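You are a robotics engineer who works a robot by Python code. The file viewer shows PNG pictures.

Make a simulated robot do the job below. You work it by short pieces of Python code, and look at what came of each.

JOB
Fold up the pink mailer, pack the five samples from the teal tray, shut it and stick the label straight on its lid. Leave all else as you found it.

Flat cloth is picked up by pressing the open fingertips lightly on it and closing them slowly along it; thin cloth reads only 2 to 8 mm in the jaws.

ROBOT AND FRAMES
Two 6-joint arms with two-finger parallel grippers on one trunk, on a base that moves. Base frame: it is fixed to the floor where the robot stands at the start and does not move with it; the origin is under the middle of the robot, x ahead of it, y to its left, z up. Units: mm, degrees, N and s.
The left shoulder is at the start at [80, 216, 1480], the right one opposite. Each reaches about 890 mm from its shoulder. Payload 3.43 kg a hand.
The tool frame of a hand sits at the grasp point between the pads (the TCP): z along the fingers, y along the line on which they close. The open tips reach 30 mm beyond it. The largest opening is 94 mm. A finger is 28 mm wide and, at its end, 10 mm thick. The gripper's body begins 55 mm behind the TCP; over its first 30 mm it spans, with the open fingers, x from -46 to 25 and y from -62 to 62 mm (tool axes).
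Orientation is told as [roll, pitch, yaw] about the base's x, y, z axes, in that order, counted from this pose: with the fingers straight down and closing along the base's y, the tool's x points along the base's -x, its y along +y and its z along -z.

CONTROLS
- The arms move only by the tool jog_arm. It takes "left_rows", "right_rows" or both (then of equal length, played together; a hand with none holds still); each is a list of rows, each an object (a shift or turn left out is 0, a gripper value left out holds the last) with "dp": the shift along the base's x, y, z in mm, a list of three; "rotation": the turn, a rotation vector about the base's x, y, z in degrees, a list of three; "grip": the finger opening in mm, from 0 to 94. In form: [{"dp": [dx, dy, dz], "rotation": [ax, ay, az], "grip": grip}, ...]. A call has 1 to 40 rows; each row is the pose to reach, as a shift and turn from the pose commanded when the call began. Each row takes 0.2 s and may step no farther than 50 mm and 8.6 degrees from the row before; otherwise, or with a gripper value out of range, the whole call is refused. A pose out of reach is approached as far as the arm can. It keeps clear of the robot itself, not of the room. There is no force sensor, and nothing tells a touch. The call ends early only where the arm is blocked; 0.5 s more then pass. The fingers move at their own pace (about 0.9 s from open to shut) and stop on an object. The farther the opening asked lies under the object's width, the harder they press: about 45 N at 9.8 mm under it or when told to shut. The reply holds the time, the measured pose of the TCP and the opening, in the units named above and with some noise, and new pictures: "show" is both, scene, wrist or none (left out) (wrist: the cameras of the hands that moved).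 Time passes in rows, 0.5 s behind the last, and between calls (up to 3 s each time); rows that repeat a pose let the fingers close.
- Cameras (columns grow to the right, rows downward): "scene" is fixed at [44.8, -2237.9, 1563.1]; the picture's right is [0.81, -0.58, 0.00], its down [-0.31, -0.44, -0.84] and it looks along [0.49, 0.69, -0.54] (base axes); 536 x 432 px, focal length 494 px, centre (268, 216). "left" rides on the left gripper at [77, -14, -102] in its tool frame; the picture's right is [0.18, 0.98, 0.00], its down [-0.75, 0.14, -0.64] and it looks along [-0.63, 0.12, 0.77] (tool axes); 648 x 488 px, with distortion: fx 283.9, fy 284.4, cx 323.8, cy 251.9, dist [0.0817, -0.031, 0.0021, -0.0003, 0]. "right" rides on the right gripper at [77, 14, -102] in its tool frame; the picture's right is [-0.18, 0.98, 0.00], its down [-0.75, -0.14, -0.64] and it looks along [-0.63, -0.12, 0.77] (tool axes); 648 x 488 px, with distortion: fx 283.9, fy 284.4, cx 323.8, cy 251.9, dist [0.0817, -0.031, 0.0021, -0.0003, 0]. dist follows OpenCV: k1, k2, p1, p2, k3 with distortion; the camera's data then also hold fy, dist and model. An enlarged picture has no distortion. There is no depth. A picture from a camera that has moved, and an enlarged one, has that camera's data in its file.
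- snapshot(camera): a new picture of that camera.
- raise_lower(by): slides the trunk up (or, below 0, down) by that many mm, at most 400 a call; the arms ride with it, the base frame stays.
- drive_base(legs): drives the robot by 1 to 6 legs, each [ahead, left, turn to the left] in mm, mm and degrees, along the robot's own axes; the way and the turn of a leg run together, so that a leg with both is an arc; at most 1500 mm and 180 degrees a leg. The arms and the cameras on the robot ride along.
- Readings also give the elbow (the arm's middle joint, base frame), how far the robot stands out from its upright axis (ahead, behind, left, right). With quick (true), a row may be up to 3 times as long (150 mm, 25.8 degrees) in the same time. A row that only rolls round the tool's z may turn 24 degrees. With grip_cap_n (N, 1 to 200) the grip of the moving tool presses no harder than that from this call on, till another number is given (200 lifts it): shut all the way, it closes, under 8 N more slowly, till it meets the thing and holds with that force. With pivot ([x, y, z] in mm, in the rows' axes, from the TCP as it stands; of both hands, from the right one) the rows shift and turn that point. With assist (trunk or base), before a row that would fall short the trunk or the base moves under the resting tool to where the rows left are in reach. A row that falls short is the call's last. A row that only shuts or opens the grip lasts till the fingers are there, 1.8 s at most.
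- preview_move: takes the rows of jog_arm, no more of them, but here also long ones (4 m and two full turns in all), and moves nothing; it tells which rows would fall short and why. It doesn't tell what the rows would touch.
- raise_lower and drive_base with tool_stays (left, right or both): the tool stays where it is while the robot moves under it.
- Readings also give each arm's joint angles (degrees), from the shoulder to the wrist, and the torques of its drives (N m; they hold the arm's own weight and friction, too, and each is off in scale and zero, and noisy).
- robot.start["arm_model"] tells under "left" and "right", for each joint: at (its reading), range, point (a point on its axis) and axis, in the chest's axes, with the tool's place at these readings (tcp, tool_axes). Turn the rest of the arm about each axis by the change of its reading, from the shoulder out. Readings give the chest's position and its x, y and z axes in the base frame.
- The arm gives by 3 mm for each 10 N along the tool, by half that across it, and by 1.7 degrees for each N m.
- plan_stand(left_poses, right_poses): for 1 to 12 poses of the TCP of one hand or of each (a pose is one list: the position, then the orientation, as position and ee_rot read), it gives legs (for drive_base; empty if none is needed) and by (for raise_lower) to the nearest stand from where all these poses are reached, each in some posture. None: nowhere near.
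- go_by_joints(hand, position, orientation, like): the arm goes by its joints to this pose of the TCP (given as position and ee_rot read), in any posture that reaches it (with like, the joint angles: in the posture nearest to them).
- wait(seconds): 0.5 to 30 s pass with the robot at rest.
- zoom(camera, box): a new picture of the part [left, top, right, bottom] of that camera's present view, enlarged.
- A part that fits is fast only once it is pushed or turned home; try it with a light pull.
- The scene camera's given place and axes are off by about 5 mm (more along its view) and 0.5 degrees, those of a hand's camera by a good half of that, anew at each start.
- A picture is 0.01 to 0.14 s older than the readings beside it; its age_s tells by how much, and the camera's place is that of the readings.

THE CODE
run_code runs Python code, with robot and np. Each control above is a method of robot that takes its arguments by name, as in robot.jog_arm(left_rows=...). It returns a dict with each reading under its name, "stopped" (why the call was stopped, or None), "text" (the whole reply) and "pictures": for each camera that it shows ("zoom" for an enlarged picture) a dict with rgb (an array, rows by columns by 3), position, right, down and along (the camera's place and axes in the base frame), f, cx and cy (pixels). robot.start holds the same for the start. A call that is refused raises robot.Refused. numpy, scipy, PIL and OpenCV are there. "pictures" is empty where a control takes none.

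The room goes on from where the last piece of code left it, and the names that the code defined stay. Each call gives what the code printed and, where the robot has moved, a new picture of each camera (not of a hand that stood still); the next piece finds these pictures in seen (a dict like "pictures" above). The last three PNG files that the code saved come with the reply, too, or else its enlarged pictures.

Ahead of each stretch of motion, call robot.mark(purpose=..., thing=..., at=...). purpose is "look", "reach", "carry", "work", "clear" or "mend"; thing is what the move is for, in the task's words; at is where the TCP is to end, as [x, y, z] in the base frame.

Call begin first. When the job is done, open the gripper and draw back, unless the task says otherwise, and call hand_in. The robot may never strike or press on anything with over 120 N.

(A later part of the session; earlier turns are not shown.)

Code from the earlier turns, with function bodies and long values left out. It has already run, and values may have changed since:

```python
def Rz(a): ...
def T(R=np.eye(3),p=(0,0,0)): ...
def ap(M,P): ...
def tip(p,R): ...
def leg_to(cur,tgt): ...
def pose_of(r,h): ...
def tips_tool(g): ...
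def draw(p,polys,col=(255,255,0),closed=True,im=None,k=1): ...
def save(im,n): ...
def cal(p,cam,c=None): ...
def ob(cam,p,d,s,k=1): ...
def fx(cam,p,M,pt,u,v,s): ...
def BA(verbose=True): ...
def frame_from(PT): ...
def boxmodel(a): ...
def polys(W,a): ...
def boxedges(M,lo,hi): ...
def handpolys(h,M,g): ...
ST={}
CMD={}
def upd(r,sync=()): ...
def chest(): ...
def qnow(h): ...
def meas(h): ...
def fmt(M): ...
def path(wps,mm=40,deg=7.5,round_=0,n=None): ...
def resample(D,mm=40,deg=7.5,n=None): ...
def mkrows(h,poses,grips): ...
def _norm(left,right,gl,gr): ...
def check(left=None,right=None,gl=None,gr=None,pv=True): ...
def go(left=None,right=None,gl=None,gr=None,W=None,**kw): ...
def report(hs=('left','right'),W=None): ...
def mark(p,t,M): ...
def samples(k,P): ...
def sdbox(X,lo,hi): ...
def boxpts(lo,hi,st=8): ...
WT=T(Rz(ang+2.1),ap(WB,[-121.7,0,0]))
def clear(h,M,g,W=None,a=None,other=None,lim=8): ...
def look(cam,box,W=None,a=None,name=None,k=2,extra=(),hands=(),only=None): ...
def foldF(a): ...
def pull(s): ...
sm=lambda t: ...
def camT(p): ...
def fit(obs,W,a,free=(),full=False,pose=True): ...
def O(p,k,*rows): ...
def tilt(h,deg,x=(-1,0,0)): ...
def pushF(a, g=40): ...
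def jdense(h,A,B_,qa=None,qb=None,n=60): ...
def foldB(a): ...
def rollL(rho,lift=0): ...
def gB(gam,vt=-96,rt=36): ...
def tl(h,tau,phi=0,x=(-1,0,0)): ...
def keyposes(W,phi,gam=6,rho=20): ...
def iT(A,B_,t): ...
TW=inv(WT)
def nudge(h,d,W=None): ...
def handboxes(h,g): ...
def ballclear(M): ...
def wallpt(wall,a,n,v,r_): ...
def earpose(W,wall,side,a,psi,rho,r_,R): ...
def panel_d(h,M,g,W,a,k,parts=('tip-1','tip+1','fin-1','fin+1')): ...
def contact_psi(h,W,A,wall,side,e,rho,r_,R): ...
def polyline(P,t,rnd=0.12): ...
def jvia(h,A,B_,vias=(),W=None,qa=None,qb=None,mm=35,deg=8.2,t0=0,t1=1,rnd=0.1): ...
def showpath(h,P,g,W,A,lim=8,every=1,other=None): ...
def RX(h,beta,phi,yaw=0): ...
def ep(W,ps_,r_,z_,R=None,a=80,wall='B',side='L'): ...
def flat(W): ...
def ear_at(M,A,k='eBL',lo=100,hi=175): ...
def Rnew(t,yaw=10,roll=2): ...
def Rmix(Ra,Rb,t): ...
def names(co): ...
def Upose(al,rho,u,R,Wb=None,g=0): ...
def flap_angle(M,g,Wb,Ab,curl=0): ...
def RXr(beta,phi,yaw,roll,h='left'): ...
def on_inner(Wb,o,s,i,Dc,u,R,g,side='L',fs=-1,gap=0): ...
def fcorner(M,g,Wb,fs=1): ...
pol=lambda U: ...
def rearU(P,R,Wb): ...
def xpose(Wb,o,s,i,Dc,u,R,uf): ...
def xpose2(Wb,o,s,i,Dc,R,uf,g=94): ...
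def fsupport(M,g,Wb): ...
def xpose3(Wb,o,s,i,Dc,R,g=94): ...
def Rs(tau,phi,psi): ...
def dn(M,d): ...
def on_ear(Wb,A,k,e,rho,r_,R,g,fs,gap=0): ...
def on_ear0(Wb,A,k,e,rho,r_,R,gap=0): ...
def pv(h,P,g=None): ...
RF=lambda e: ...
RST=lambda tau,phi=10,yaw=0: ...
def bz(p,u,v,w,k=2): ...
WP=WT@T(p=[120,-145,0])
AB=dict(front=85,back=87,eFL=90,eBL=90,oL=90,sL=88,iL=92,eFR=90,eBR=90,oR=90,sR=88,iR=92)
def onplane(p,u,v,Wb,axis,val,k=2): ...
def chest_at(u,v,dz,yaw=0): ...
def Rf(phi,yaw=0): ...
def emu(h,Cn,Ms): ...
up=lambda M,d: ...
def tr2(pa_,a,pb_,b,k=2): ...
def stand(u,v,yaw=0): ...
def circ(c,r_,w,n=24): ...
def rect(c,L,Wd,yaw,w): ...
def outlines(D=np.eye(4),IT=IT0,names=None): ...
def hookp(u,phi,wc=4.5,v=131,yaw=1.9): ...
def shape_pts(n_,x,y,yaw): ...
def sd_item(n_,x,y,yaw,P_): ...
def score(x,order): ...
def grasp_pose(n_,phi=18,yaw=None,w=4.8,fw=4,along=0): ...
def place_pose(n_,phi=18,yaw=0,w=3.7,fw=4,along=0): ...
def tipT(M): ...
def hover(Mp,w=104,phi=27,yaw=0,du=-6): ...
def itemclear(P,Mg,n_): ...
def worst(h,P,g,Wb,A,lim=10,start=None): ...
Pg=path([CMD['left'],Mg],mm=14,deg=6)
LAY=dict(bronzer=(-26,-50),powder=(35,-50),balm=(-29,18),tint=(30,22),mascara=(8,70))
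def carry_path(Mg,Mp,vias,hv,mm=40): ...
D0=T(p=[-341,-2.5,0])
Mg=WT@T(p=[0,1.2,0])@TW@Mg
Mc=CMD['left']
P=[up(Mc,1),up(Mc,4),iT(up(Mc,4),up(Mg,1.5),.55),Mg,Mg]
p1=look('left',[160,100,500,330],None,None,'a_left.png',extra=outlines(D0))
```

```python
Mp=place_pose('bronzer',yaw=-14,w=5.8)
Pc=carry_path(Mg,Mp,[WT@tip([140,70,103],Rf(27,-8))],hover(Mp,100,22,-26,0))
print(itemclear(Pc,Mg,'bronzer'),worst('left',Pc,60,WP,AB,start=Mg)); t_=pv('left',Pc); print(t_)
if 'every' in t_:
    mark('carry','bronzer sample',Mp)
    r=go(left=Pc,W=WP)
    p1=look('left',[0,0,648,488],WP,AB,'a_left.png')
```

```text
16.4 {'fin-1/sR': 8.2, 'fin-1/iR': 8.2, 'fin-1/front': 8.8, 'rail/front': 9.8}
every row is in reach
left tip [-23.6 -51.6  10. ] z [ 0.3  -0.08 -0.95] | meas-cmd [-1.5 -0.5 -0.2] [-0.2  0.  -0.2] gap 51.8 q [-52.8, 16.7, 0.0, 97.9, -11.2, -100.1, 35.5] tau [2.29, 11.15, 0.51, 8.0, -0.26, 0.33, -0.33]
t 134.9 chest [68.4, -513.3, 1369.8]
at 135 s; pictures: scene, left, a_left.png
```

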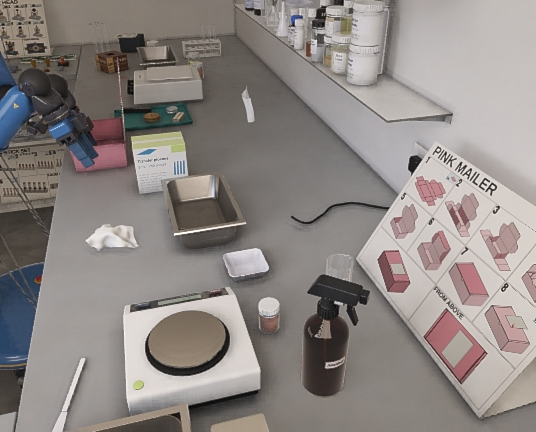

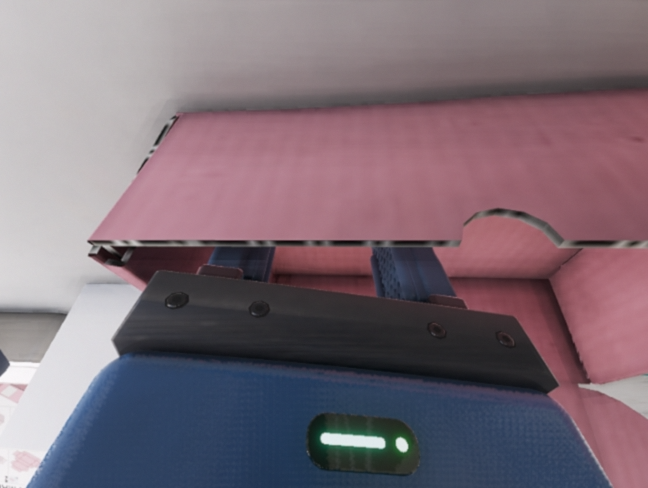

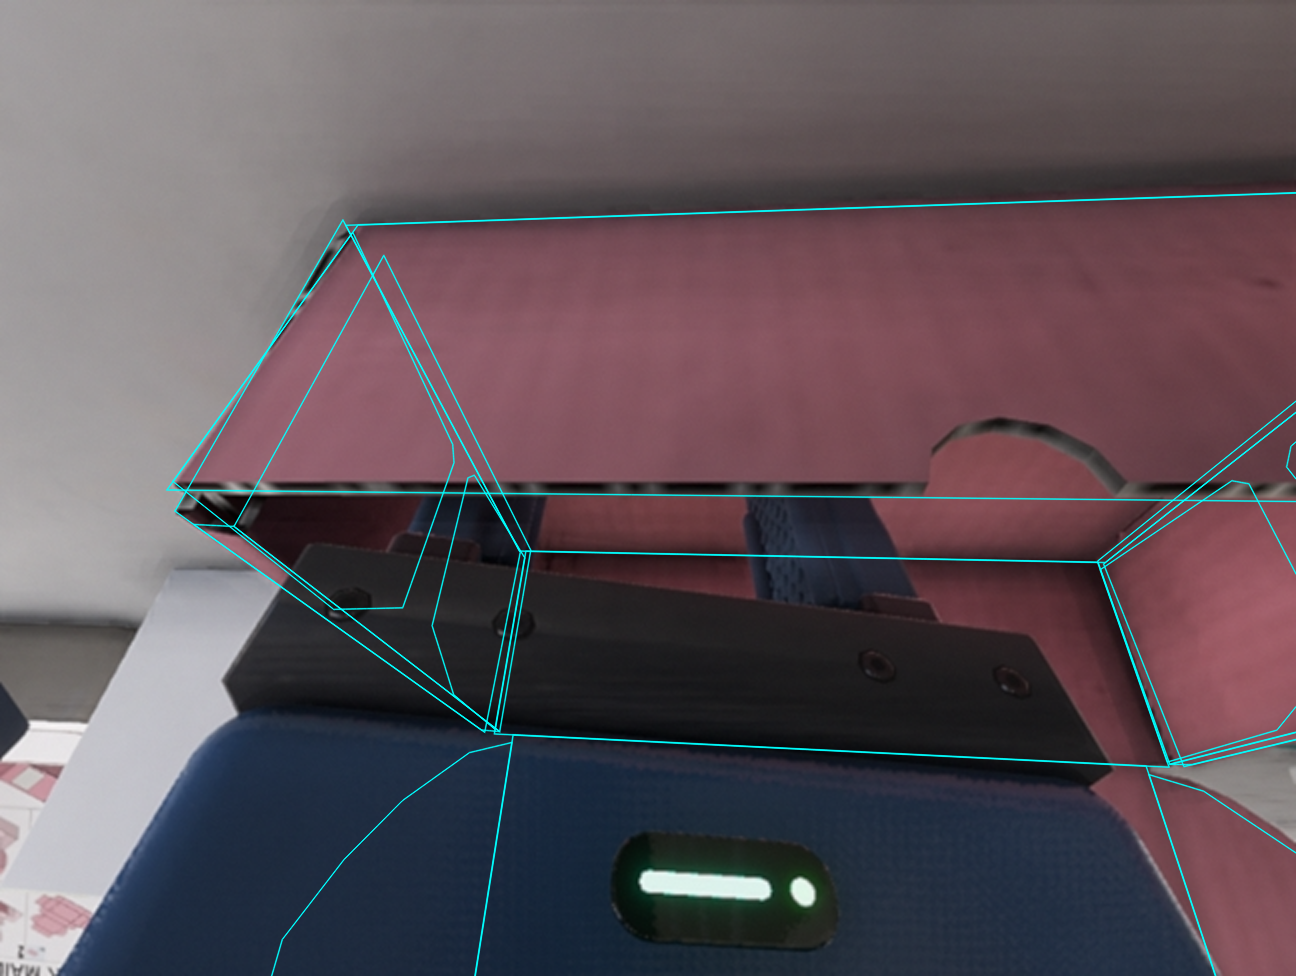

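```python
BV=1.4
def gp(n_,**k): return WT@T(p=[0,BV,0])@TW@grasp_pose(n_,**k)
def ret_path(Mp,hv,Mg,vias):
    P=path([Mp,up(Mp,42),hv]+vias+[up(Mg,40),up(Mg,9)],mm=42,deg=7,round_=22)
    return P+[Mg]
def fetch(n_,Mp,grel,hv,Mg,vias,gopen,run=True):
    P=ret_path(Mp,hv,Mg,vias); w_=worst('left',P[3:],gopen,WP,AB,start=P[2]); w0=worst('left',P[:3],grel,WP,AB,start=Mp); t_=pv('left',P); print(w0,w_,t_)
    if run and 'every' in t_ and all(v>2 for v in list(w_.values())+list(w0.values())):
        mark('clear','sample in the pink mailer',hv)
        go(left=[Mp],gl=[grel],W=WP) if False else None
        mark('reach',n_+' sample',Mg)
        return go(left=[Mp]+P,gl=[grel]*4+[gopen],W=WT)
    print('NOT RUN')
Mg=gp('powder',w=7.6)
r=fetch('powder',Mp,61,hover(Mp,100,22,-26,0),Mg,[WT@tip([135,85,103],Rf(27,-8)),WT@tip([225,118,80],Rf(21,0))],76)
p1=look('left',[160,100,500,330],None,None,'a_left.png',extra=outlines(D0))
ps=look('scene',[60,95,200,180],None,None,'a_scene.png',extra=outlines(D0))
```

```text
{'fin-1/sR': 7.8, 'fin-1/iR': 7.7} {} every row is in reach
left tip [297.7 112.5   9.8] z [ 0.31 -0.01 -0.95] | meas-cmd [ 0.3 -1.1 -2.1] [-0.4  0.2 -0.3] gap 76.0 q [-7.4, 20.9, 0.0, 91.7, -2.0, -94.8, 6.8] tau [1.56, 11.31, 0.58, 8.35, -0.07, 0.52, -0.26]
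t 139.0 chest [68.1, -512.9, 1369.8]
at 139 s; pictures: scene, left, a_left.png, a_scene.png
```

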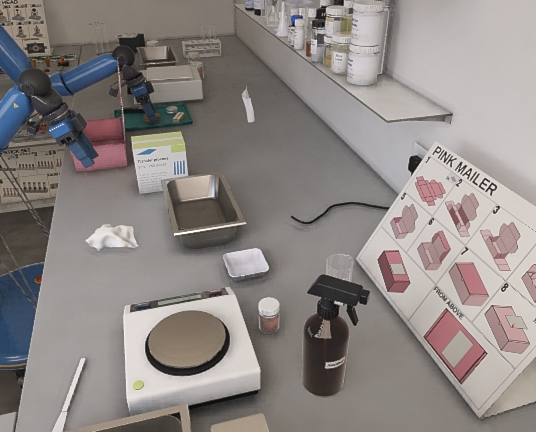

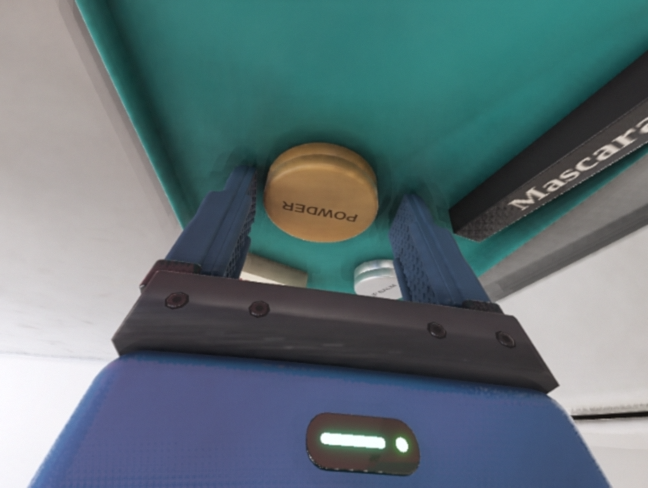

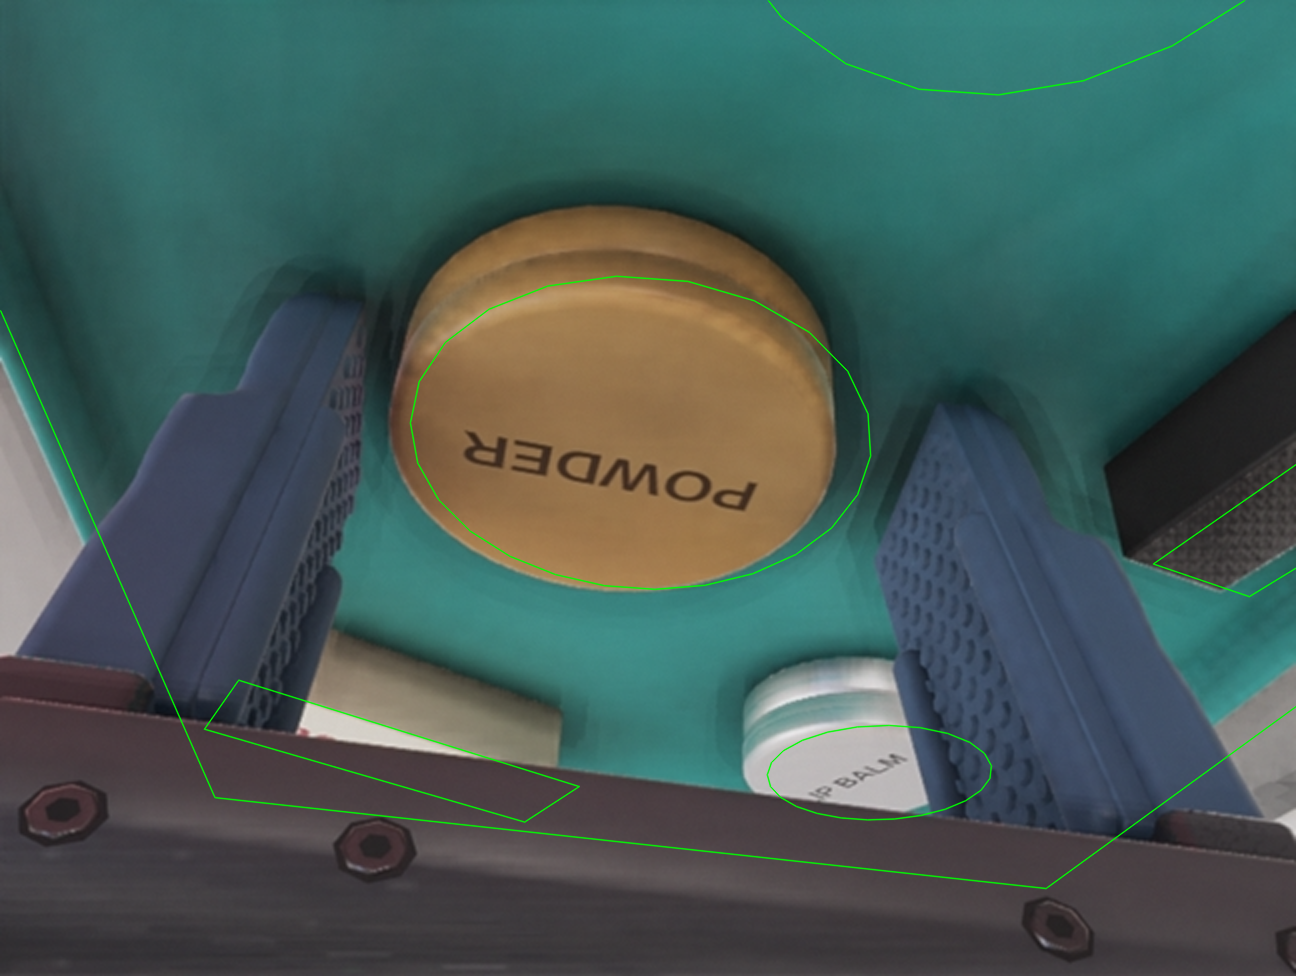

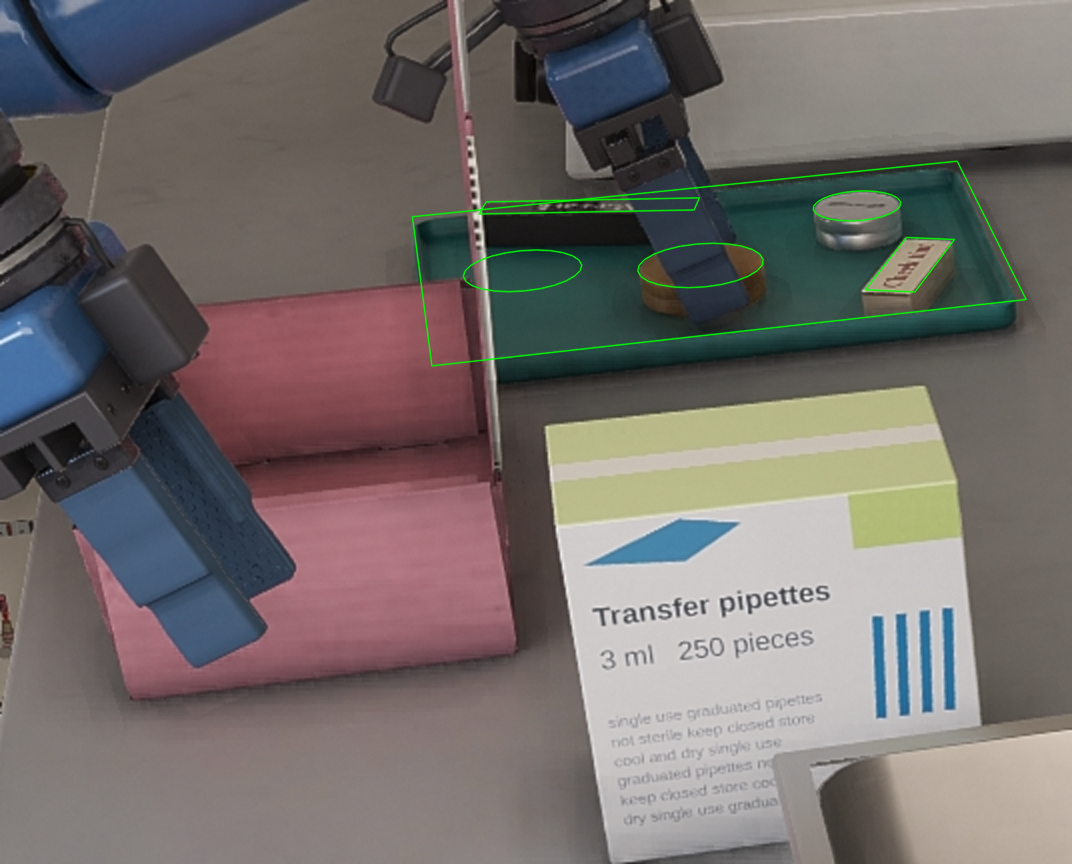

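```python
D0=T(p=[-341,-5.8,0])
Mg=gp('powder',w=8.6)
r=go(left=[Mg,Mg],gl=[66,0],W=WT,grip_cap_n=20)
gap=ST['left_finger_gap']
def deliver(n_,Mg,Mp,vias,hv,g,lo,hi):
    Pc=carry_path(Mg,Mp,vias,hv); ic=itemclear(Pc,Mg,n_); w_=worst('left',Pc,g,WP,AB,start=Mg); t_=pv('left',Pc); print(ic,w_,t_)
    if 'every' in t_ and lo<ST['left_finger_gap']<hi and ic>3 and all(v>2 for v in w_.values()):
        mark('carry',n_+' sample',Mp); return go(left=Pc,W=WP)
    print('NOT RUN')
Mp=place_pose('powder',yaw=-18,w=5.8)
hv=hover(Mp,100,22,-26,-14)
r=deliver('powder',Mg,Mp,[WT@tip([225,118,75],Rf(21,0)),WT@tip([140,85,103],Rf(27,-8))],hv,60,54,60)
p1=look('left',[0,0,648,488],WP,AB,'a_left.png')
```

```text
left tip [297.3 108.4  11.3] z [ 0.31 -0.01 -0.95] | meas-cmd [-0.1 -2.1 -1.6] [-0.2  0.2 -0.3] gap 56.0 q [-7.9, 21.1, 0.0, 91.7, -2.3, -95.2, 7.3] tau [2.35, 12.19, 0.14, 6.85, -0.06, 0.51, -0.17]
t 140.7 chest [68.4, -513.1, 1369.8]
6.2 {'fin-1/sR': 8.5, 'fin-1/iR': 8.3, 'tip+1/back': 7.5} every row is in reach
left tip [ 39.7 -52.3  11.3] z [ 0.29 -0.1  -0.95] | meas-cmd [ 0.8 -1.1  1.1] [ 0.1 -0.  -0.2] gap 56.0 q [-46.5, 22.7, 0.0, 88.9, -8.6, -95.6, 26.3] tau [2.61, 11.25, 0.23, 6.71, -0.1, 0.29, -0.29]
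t 144.0 chest [68.1, -512.7, 1369.9]
at 144 s; pictures: scene, left, a_left.png
```

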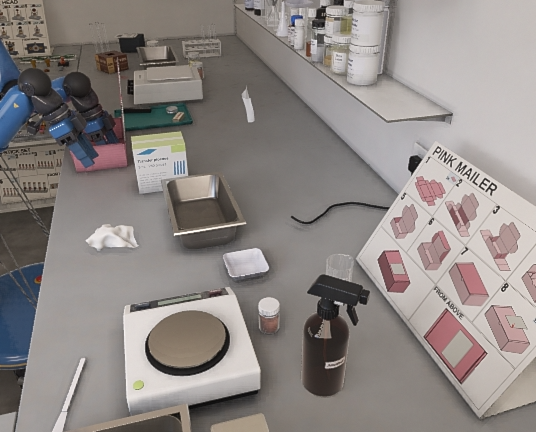

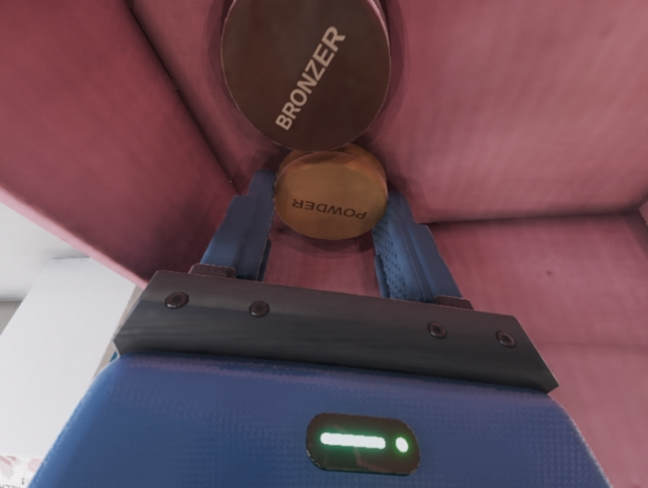

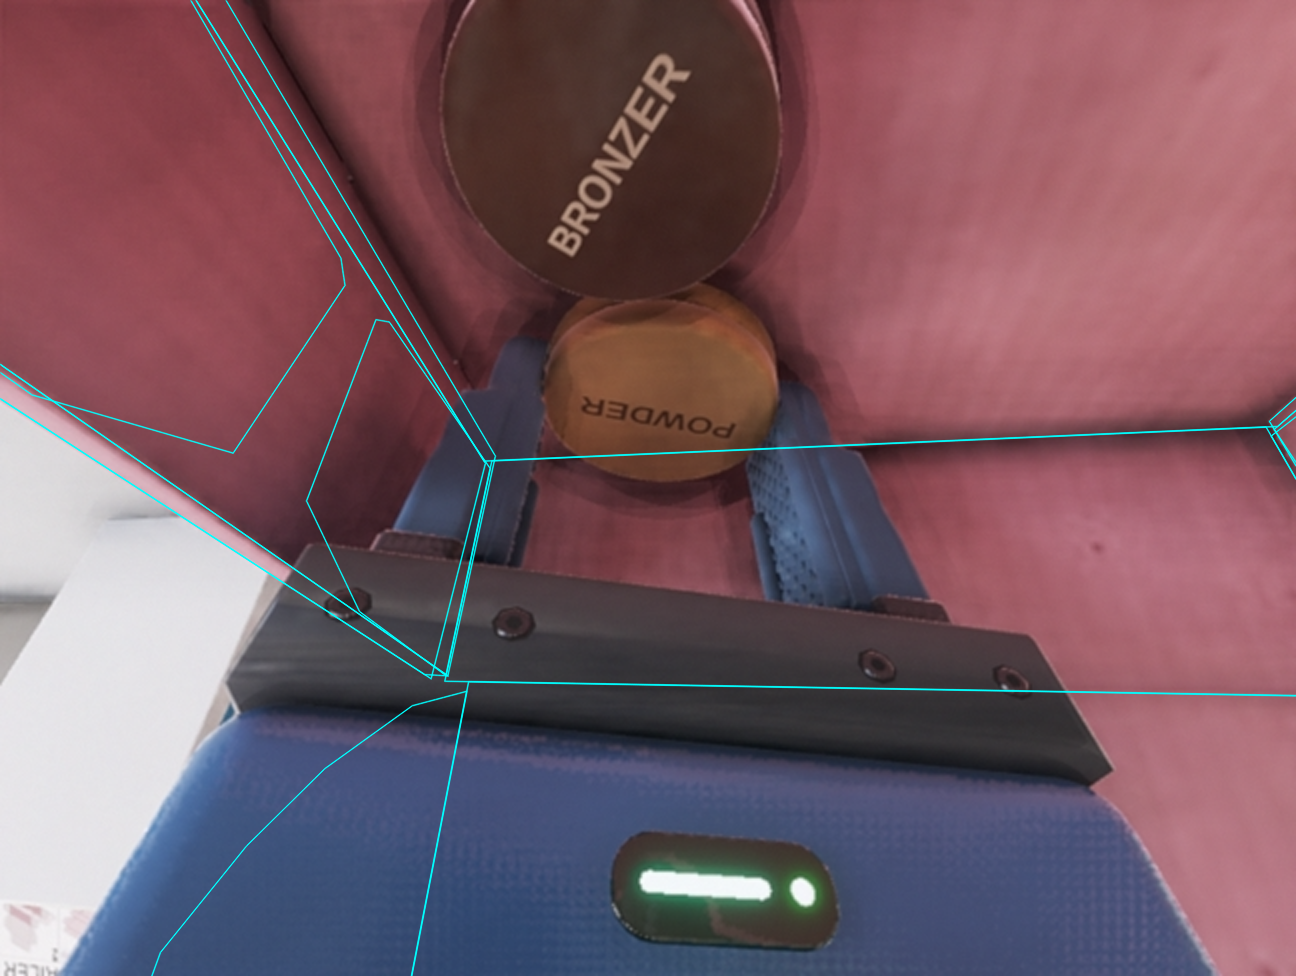

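```python
Mg=gp('balm',w=8.8)
r=fetch('balm',Mp,65,hv,Mg,[WT@tip([135,85,103],Rf(27,-8)),WT@tip([240,135,85],Rf(21,0))],60)
p1=look('left',[160,100,500,330],None,None,'a_left.png',extra=outlines(D0))
```

```text
{'tip+1/back': 7.1, 'fin-1/eBR': 9.9, 'fin-1/sR': 6.1, 'tip-1/iR': 9.5, 'fin-1/iR': 6.1} {} every row is in reach
left tip [381.3 171.4  11.2] z [ 0.31 -0.   -0.95] | meas-cmd [ 2.9 -1.6 -2. ] [-0.1  0.  -0.1] gap 60.1 q [-0.3, 33.7, 0.0, 71.0, 0.0, -86.7, 0.4] tau [2.29, 14.57, -0.11, 8.7, -0.16, 0.62, -0.14]
t 148.9 chest [68.5, -513.2, 1369.8]
at 149 s; pictures: scene, left, a_left.png
```

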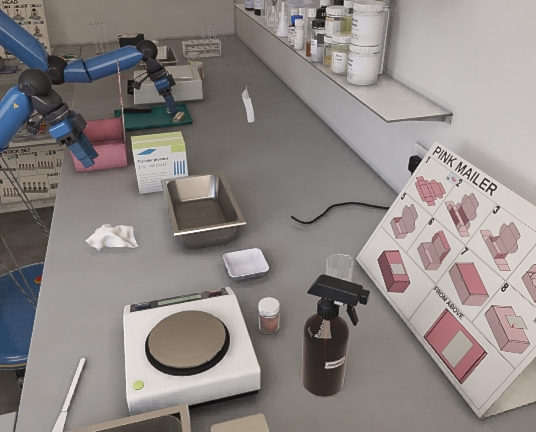

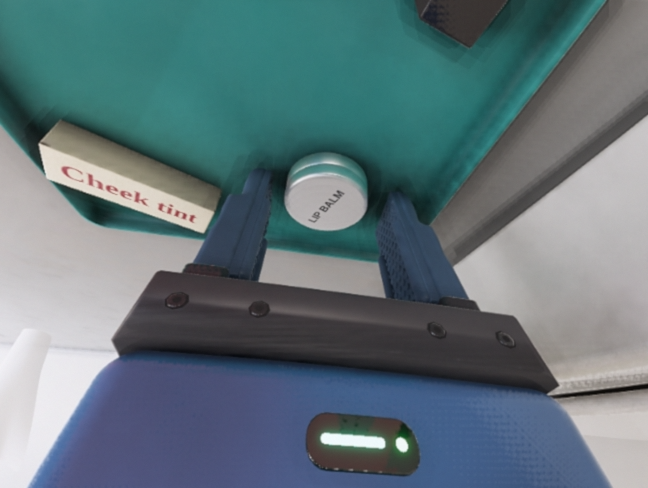

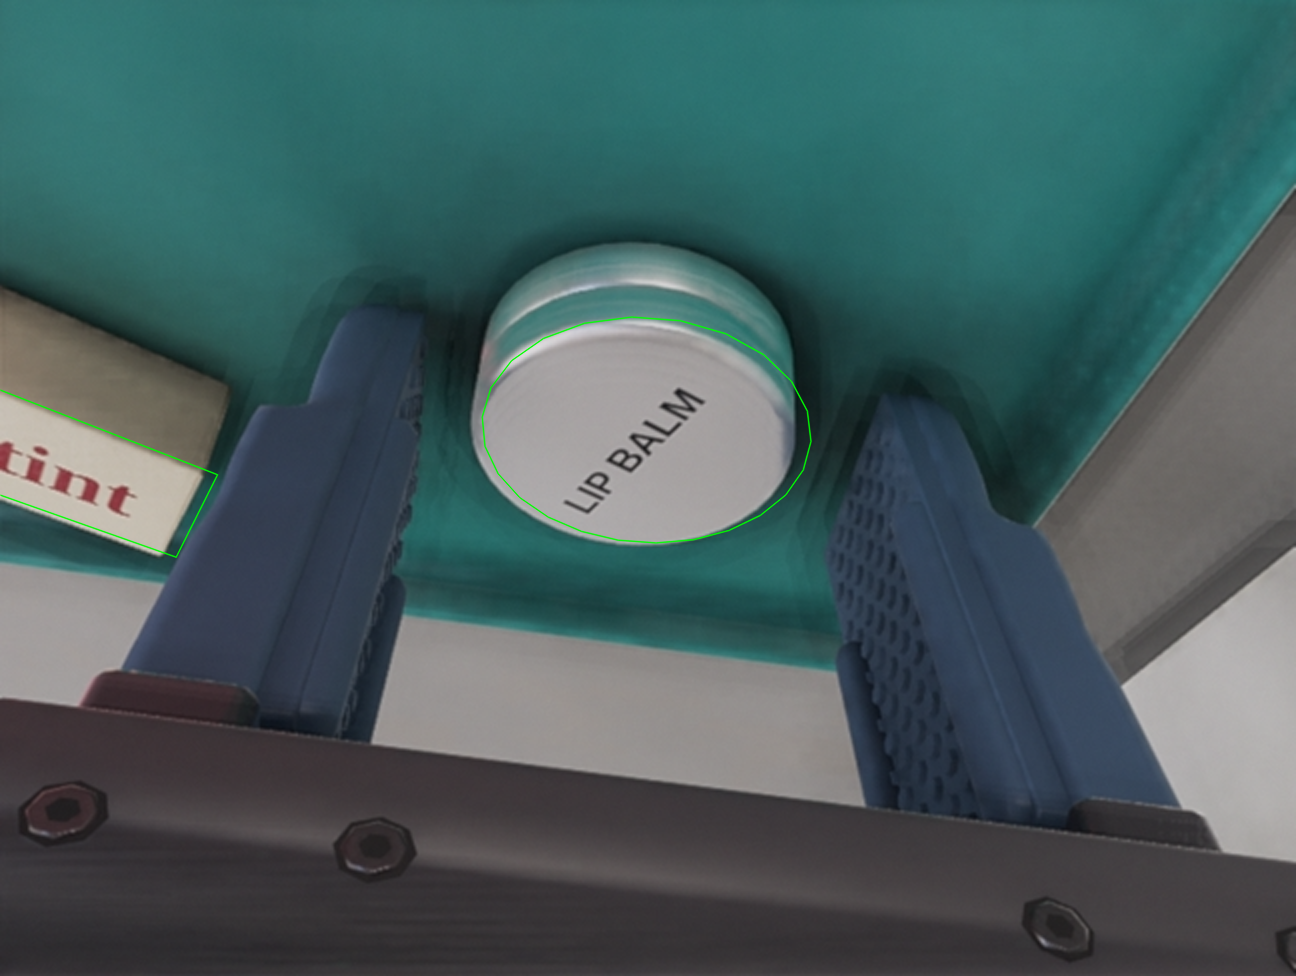

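```python
D0=T(p=[-341,-7.2,0])
Mg=WT@T(p=[-2.5,0,0])@TW@gp('balm',w=8.8)
r=go(left=[Mg,Mg],gl=[50,0],W=WT,grip_cap_n=20)
LAY['balm']=(-27,17)
Mp=place_pose('balm',yaw=-8,w=6.0)
hv=hover(Mp,100,25,-20,0)
r=deliver('balm',gp('balm',w=8.8),Mp,[WT@tip([245,135,80],Rf(21,0)),WT@tip([140,85,103],Rf(27,-8))],hv,46,38,45)
p1=look('left',[0,0,648,488],WP,AB,'a_left.png')
```

```text
left tip [376.5 170.2  12. ] z [ 0.31 -0.   -0.95] | meas-cmd [ 0.7 -1.4 -1.1] [-0.1  0.2  0. ] gap 40.0 q [-0.4, 33.2, 0.0, 71.9, 0.0, -87.2, 0.5] tau [1.9, 14.85, -0.35, 7.5, -0.15, 0.47, -0.22]
t 150.5 chest [68.4, -513.1, 1369.8]
14.6 {} every row is in reach
left tip [-23.   15.5  10.7] z [ 0.31 -0.05 -0.95] | meas-cmd [-0.  -0.8  0.3] [-0.2 -0.2 -0.1] gap 40.0 q [-47.8, 9.7, 0.0, 107.8, -11.7, -103.0, 35.7] tau [2.37, 7.06, 0.04, 6.05, 0.05, 0.27, -0.2]
t 154.0 chest [68.2, -513.0, 1369.9]
at 154 s; pictures: scene, left, a_left.png
```

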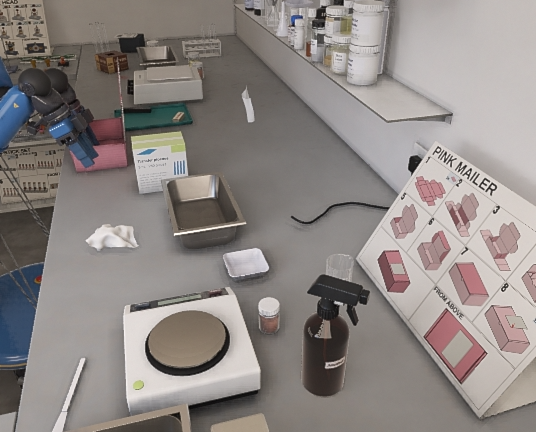

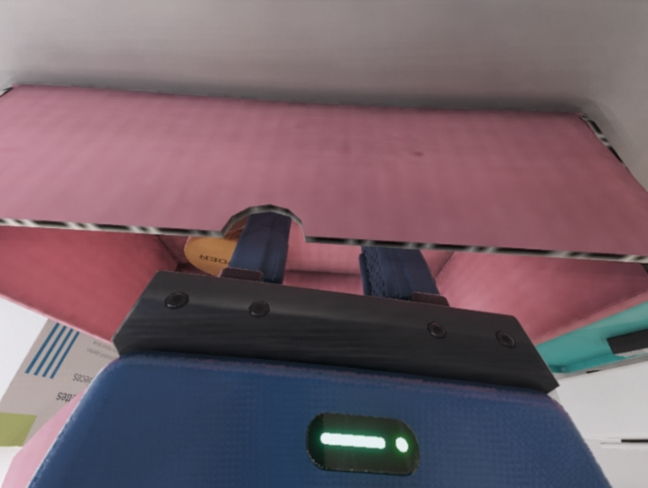

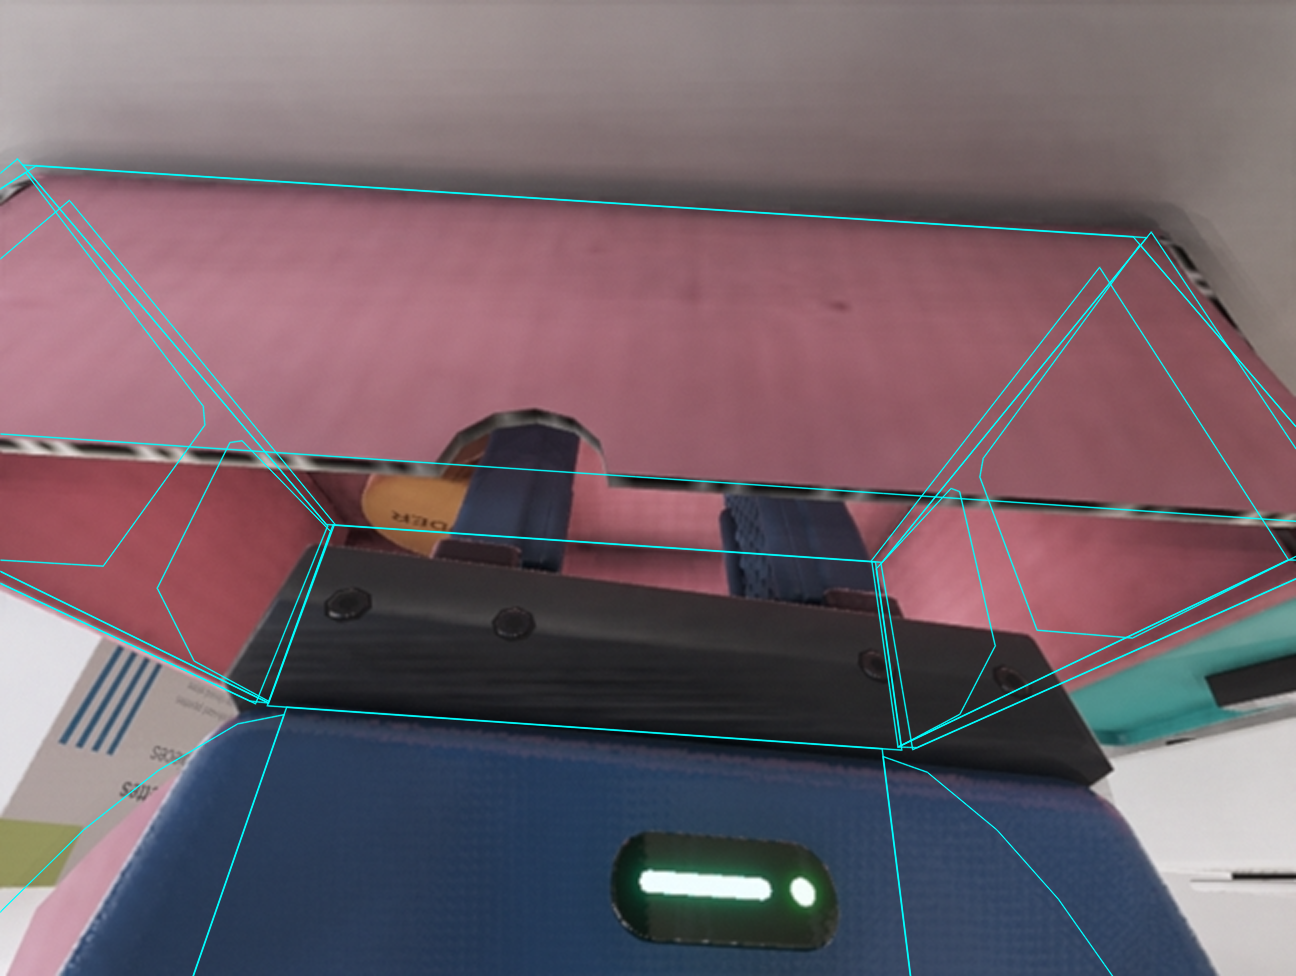

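```python
def armclear(h,P,Wb,A):
    S=ap(Wb,np.concatenate([ap(Mk,samples(k,Q)) for k,(Mk,Q) in boxmodel(A).items()]))
    sh=ap(chest(),[79.7,215.9 if h=='left' else -215.9,0]); out=[]
    for M in P:
        wr=ap(M,[0,0,-205]); d=wr-sh; L=np.linalg.norm(d); e1=d/L; e2=np.array([0,0,-1.]); e2-=e1*(e2@e1); e2/=np.linalg.norm(e2)
        a_=(364**2-320**2+L*L)/(2*L); el=sh+e1*a_+e2*np.sqrt(max(364**2-a_*a_,0))
        t=np.clip((S-el)@(wr-el)/320**2,0,1); out.append(np.linalg.norm(S-el-np.outer(t,wr-el),axis=1).min()-52)
    return round(min(out),1)
Mg=gp('tint',phi=8,w=9.2,fw=0)
vias=[WT@tip([135,85,103],Rf(27,-8)),WT@tip([245,145,90],Rf(20,18)),WT@tip([340,125,66],Rf(12,50))]
P=ret_path(Mp,hv,Mg,vias); print(len(P),armclear('left',P,WP,AB)); check(left=P)
fetch('tint',Mp,49,hv,Mg,vias,42,run=False)
```

```text
21 51.8
left 21 rows; margin 4 maxstep [ 7.  6. 14.  2.  9.  8.] err 0.0 end [-12.  54.  34.  -8. -87.  80.]
every row is in reach
{} {'cam/dL': 6.9} every row is in reach
NOT RUN
at 154 s; pictures: scene
```

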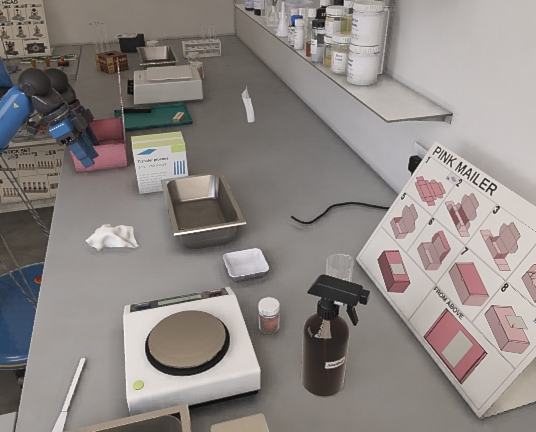

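```python
Mg=gp('tint',phi=8,w=9.2,fw=0)
for vias in ([WT@tip([135,85,103],Rf(27,-8)),WT@tip([245,145,90],Rf(20,18)),WT@tip([340,125,66],Rf(12,50))],
             [WT@tip([128,88,103],Rf(27,-8)),WT@tip([245,158,90],Rf(20,16)),WT@tip([345,130,66],Rf(12,48))]):
    P=ret_path(Mp,hv,Mg,vias); print(len(P),worst('left',P[3:],42,WP,AB,start=P[2],lim=25),pv('left',P))
print(tipT(Mg),tipT(hv),tipT(Mp))
```

```text
21 {'tip+1/oL': 21.2, 'tip+1/sL': 20.9, 'tip+1/iL': 20.9, 'tip-1/sL': 21.5, 'tip-1/iL': 21.5, 'tip-1/oL': 21.8, 'cam/dL': 6.9} every row is in reach
21 {'tip+1/oL': 21.2, 'tip+1/sL': 21.0, 'tip+1/iL': 21.0, 'tip-1/sL': 21.4, 'tip-1/iL': 21.4, 'tip-1/eFL': 24.8, 'tip-1/oL': 21.8, 'cam/dL': 15.7} every row is in reach
[390.2   77.9   11.15] [  96.96 -128.56  100.  ] [  96.96 -128.56   10.33]
at 154 s; pictures: scene
```

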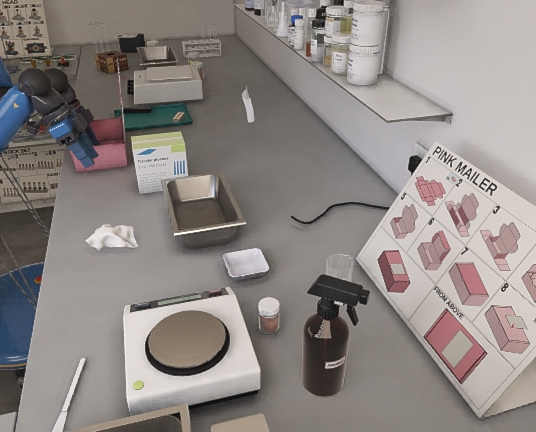

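```python
r=fetch('tint',Mp,49,hv,Mg,vias,42)
p=look('left',[0,0,648,488],name='a.png',extra=[ap(WT,x) for x in outlines(D0)] if False else (),hands=('left',))
```

```text
{} {} every row is in reach
left tip [389.1  76.8   8.2] z [ 0.06  0.13 -0.99] | meas-cmd [-1.1 -1.1 -3. ] [-0.  -0.1  0. ] gap 42.0 q [-11.8, 54.1, 0.0, 34.0, -8.0, -86.5, 79.9] tau [2.93, 17.99, 0.31, 8.29, -0.23, 0.2, -0.26]
t 159.1 chest [68.2, -512.9, 1369.8]
at 159 s; pictures: scene, left, a.png
```

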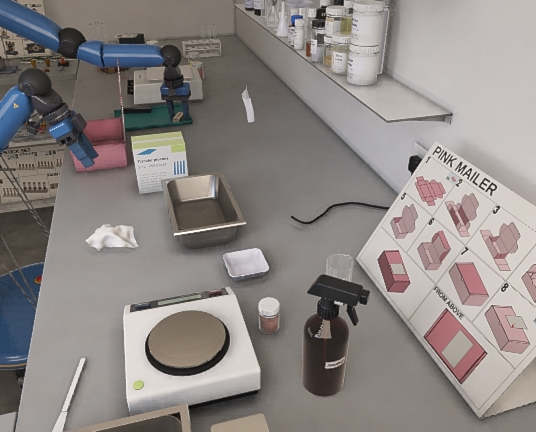

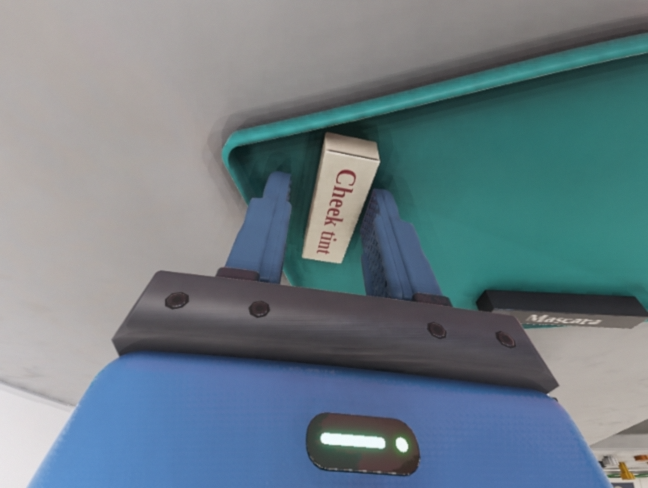

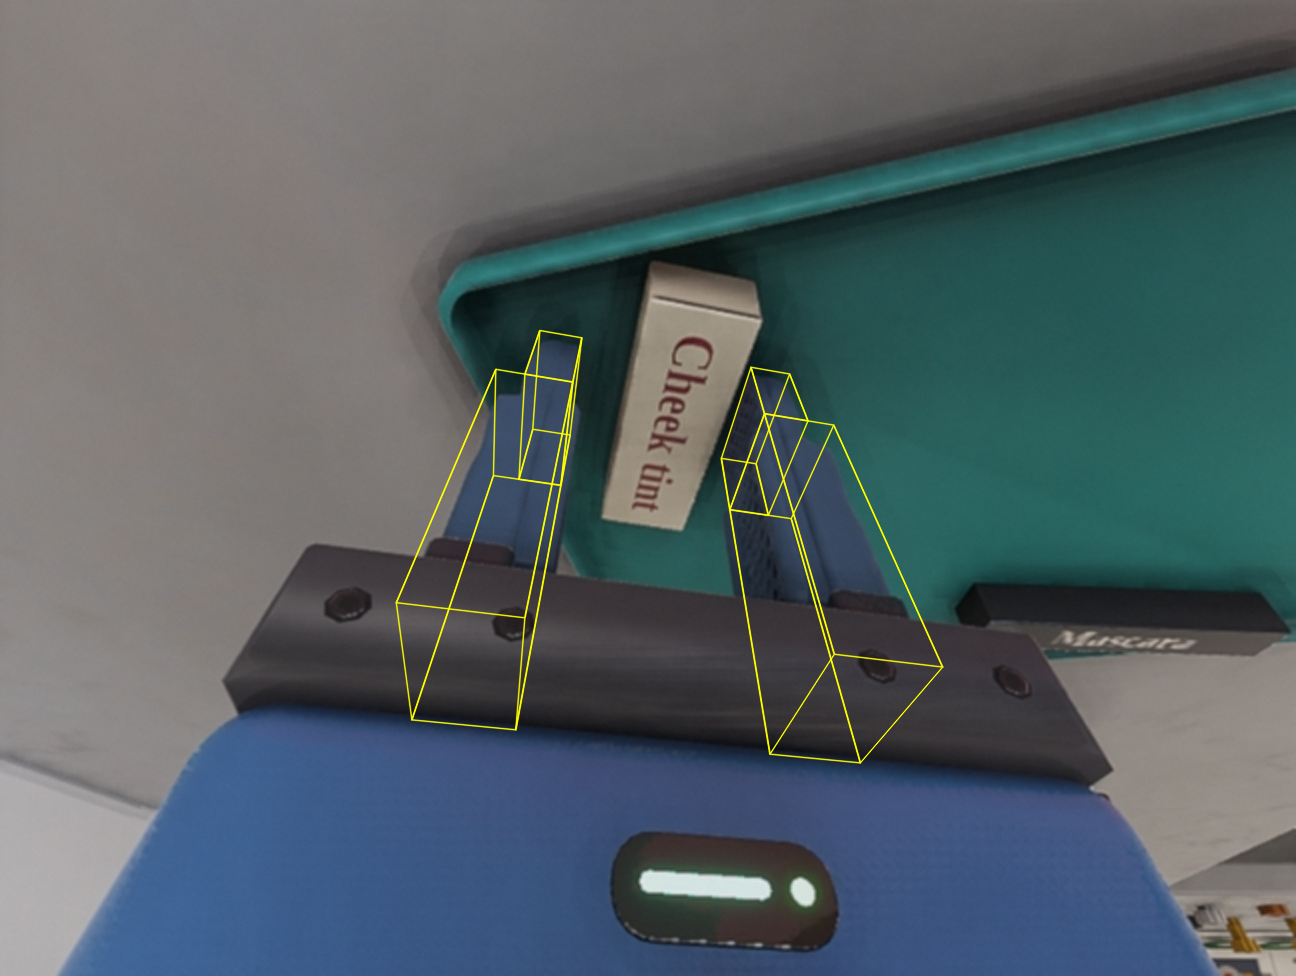

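```python
mark('reach','cheek tint sample',Mg)
go(left=[Mg],gl=[0],grip_cap_n=20,W=WT)
Mp=place_pose('tint',8,0,6.5,0); 
for du in (-6,-12,-18):
  for ph in (20,25):
    hv=hover(Mp,100,ph,-15,du)
    v2=vias[::-1]
    Pc=carry_path(Mg,Mp,v2,hv)
    print(du,ph,itemclear(Pc,Mg,'tint'),worst('left',Pc,24,WP,AB,start=Mg,lim=14),pv('left',Pc)[:60])
```

```text
left tip [390.6  76.8   8.3] z [ 0.06  0.13 -0.99] | meas-cmd [ 0.4 -1.  -2.9] [-0.  -0.1  0. ] gap 22.8 q [-11.7, 54.0, 0.0, 34.2, -8.0, -86.6, 79.8] tau [2.36, 18.32, 0.51, 7.62, -0.26, 0.2, -0.27]
t 160.9 chest [68.5, -513.2, 1369.8]
-6 20 6.4 {} every row is in reach
-6 25 6.4 {} every row is in reach
-12 20 6.4 {} every row is in reach
-12 25 6.4 {} every row is in reach
-18 20 6.4 {} every row is in reach
-18 25 6.4 {} every row is in reach
at 161 s; pictures: scene, left
```

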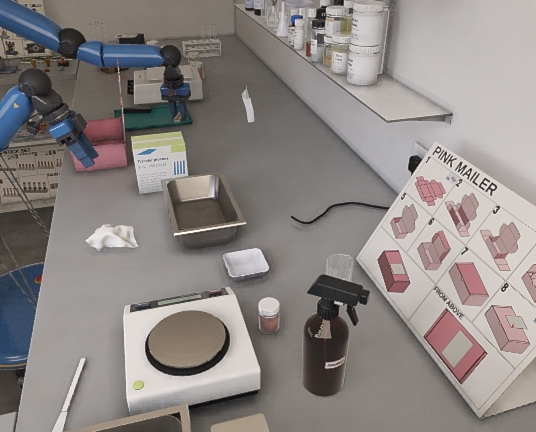

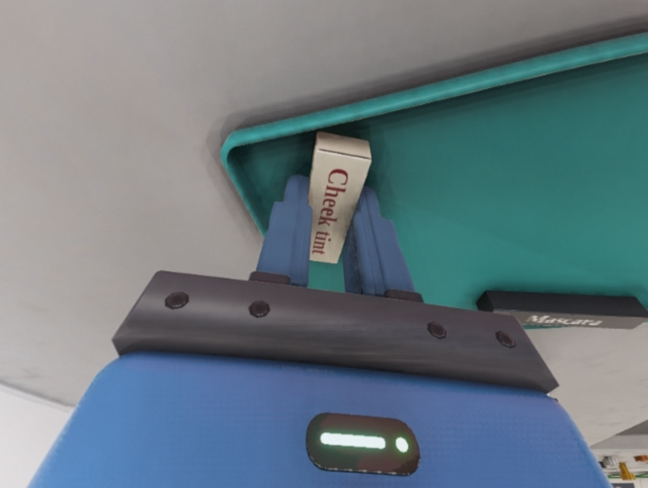

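```python
p=look('left',[260,110,420,290],name='a.png',k=2)
print(p['rgb'].shape)
```

```text
(488, 648, 3)
at 161 s; pictures: a.png
```

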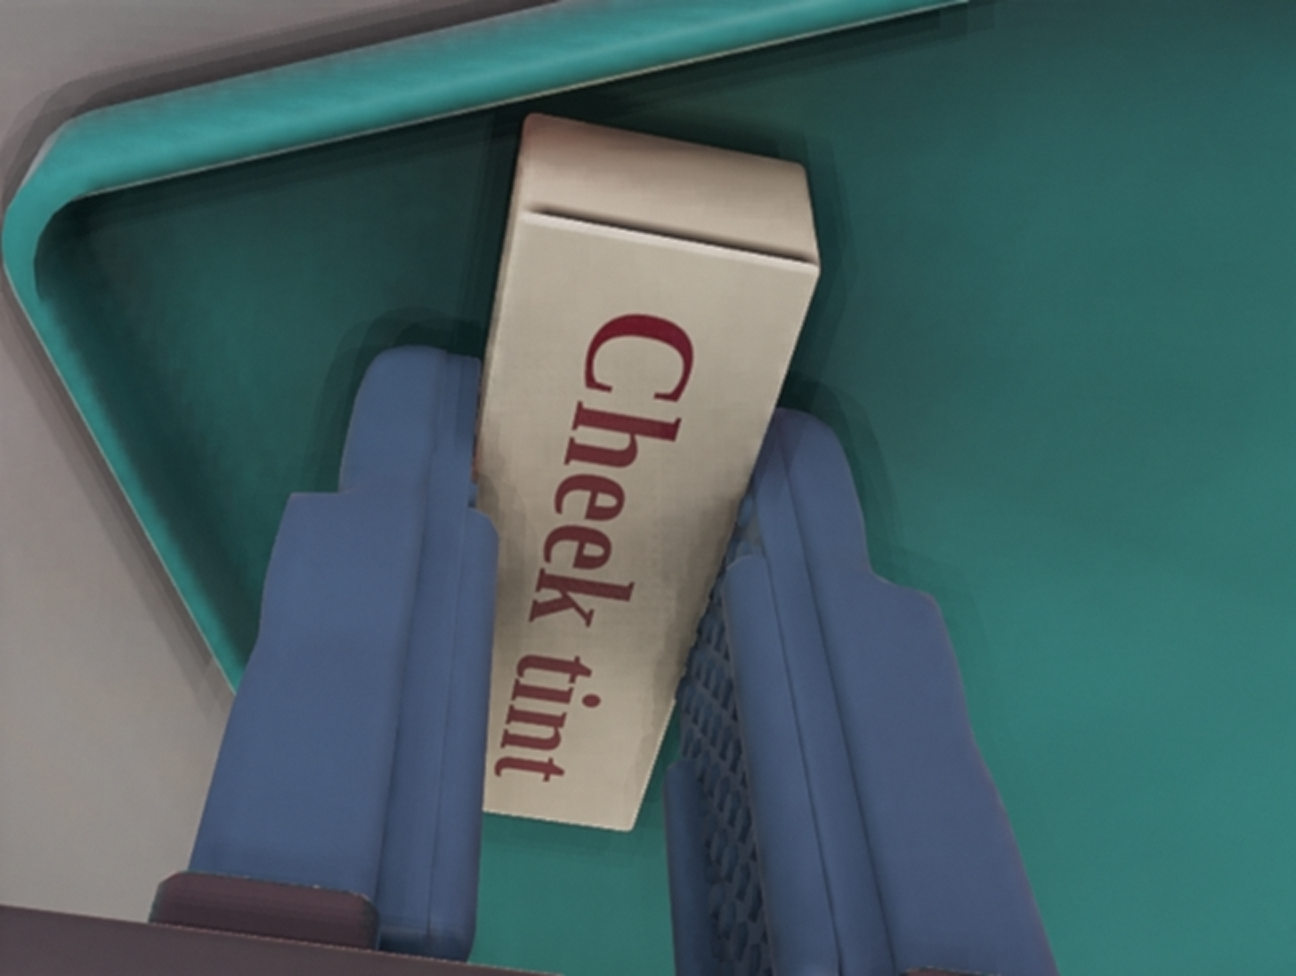

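```python
Mm=meas('left'); tc=tipT(Mm); d_=Rz(67.6)@[1,0,0]; n_=Rz(67.6)@[0,1,0]
for nm,(u,v),ws in (('bot',(527,113),[3.8]),('bot',(806,165),[3.8]),('top',(522,215),[22,25,28]),('top',(820,268),[22,25,28]),('far',(633,831),[22,25,28])):
    for w in ws:
        X=bz(p,u,v,w)-tc; print(nm,w,round(X@d_,1),round(X@n_,1))
```

```text
bot 3.8 -34.6 -10.5
bot 3.8 -34.8 13.1
top 22 -35.6 -10.3
top 25 -37.2 -10.4
top 28 -38.8 -10.5
top 22 -35.8 12.4
top 25 -37.4 11.6
top 28 -39.0 10.9
far 22 31.6 12.9
far 25 28.1 12.1
far 28 24.6 11.3
at 161 s; pictures: none, as the robot has not moved
```

```python
LAY['tint']=(32,22)
Mp=place_pose('tint',8,0,6.6,0); hv=hover(Mp,100,22,-15,-10)
r=deliver('tint',Mg,Mp,vias[::-1],hv,24,20,26)
p=look('left',[0,0,648,488],WP,AB,name='a.png',only=['floor','front','back','iL','iR'])
```

```text
4.4 {} every row is in reach
left tip [33.1 20.1  8.7] z [ 0.14 -0.   -0.99] | meas-cmd [ 1.1 -1.8  0.1] [-0.1  0.  -0.3] gap 22.8 q [-39.5, 20.9, 0.0, 93.1, -5.2, -107.7, 37.5] tau [2.74, 12.53, 0.29, 7.45, -0.05, 0.31, -0.35]
t 165.7 chest [68.4, -512.9, 1369.8]
at 166 s; pictures: scene, left, a.png
```

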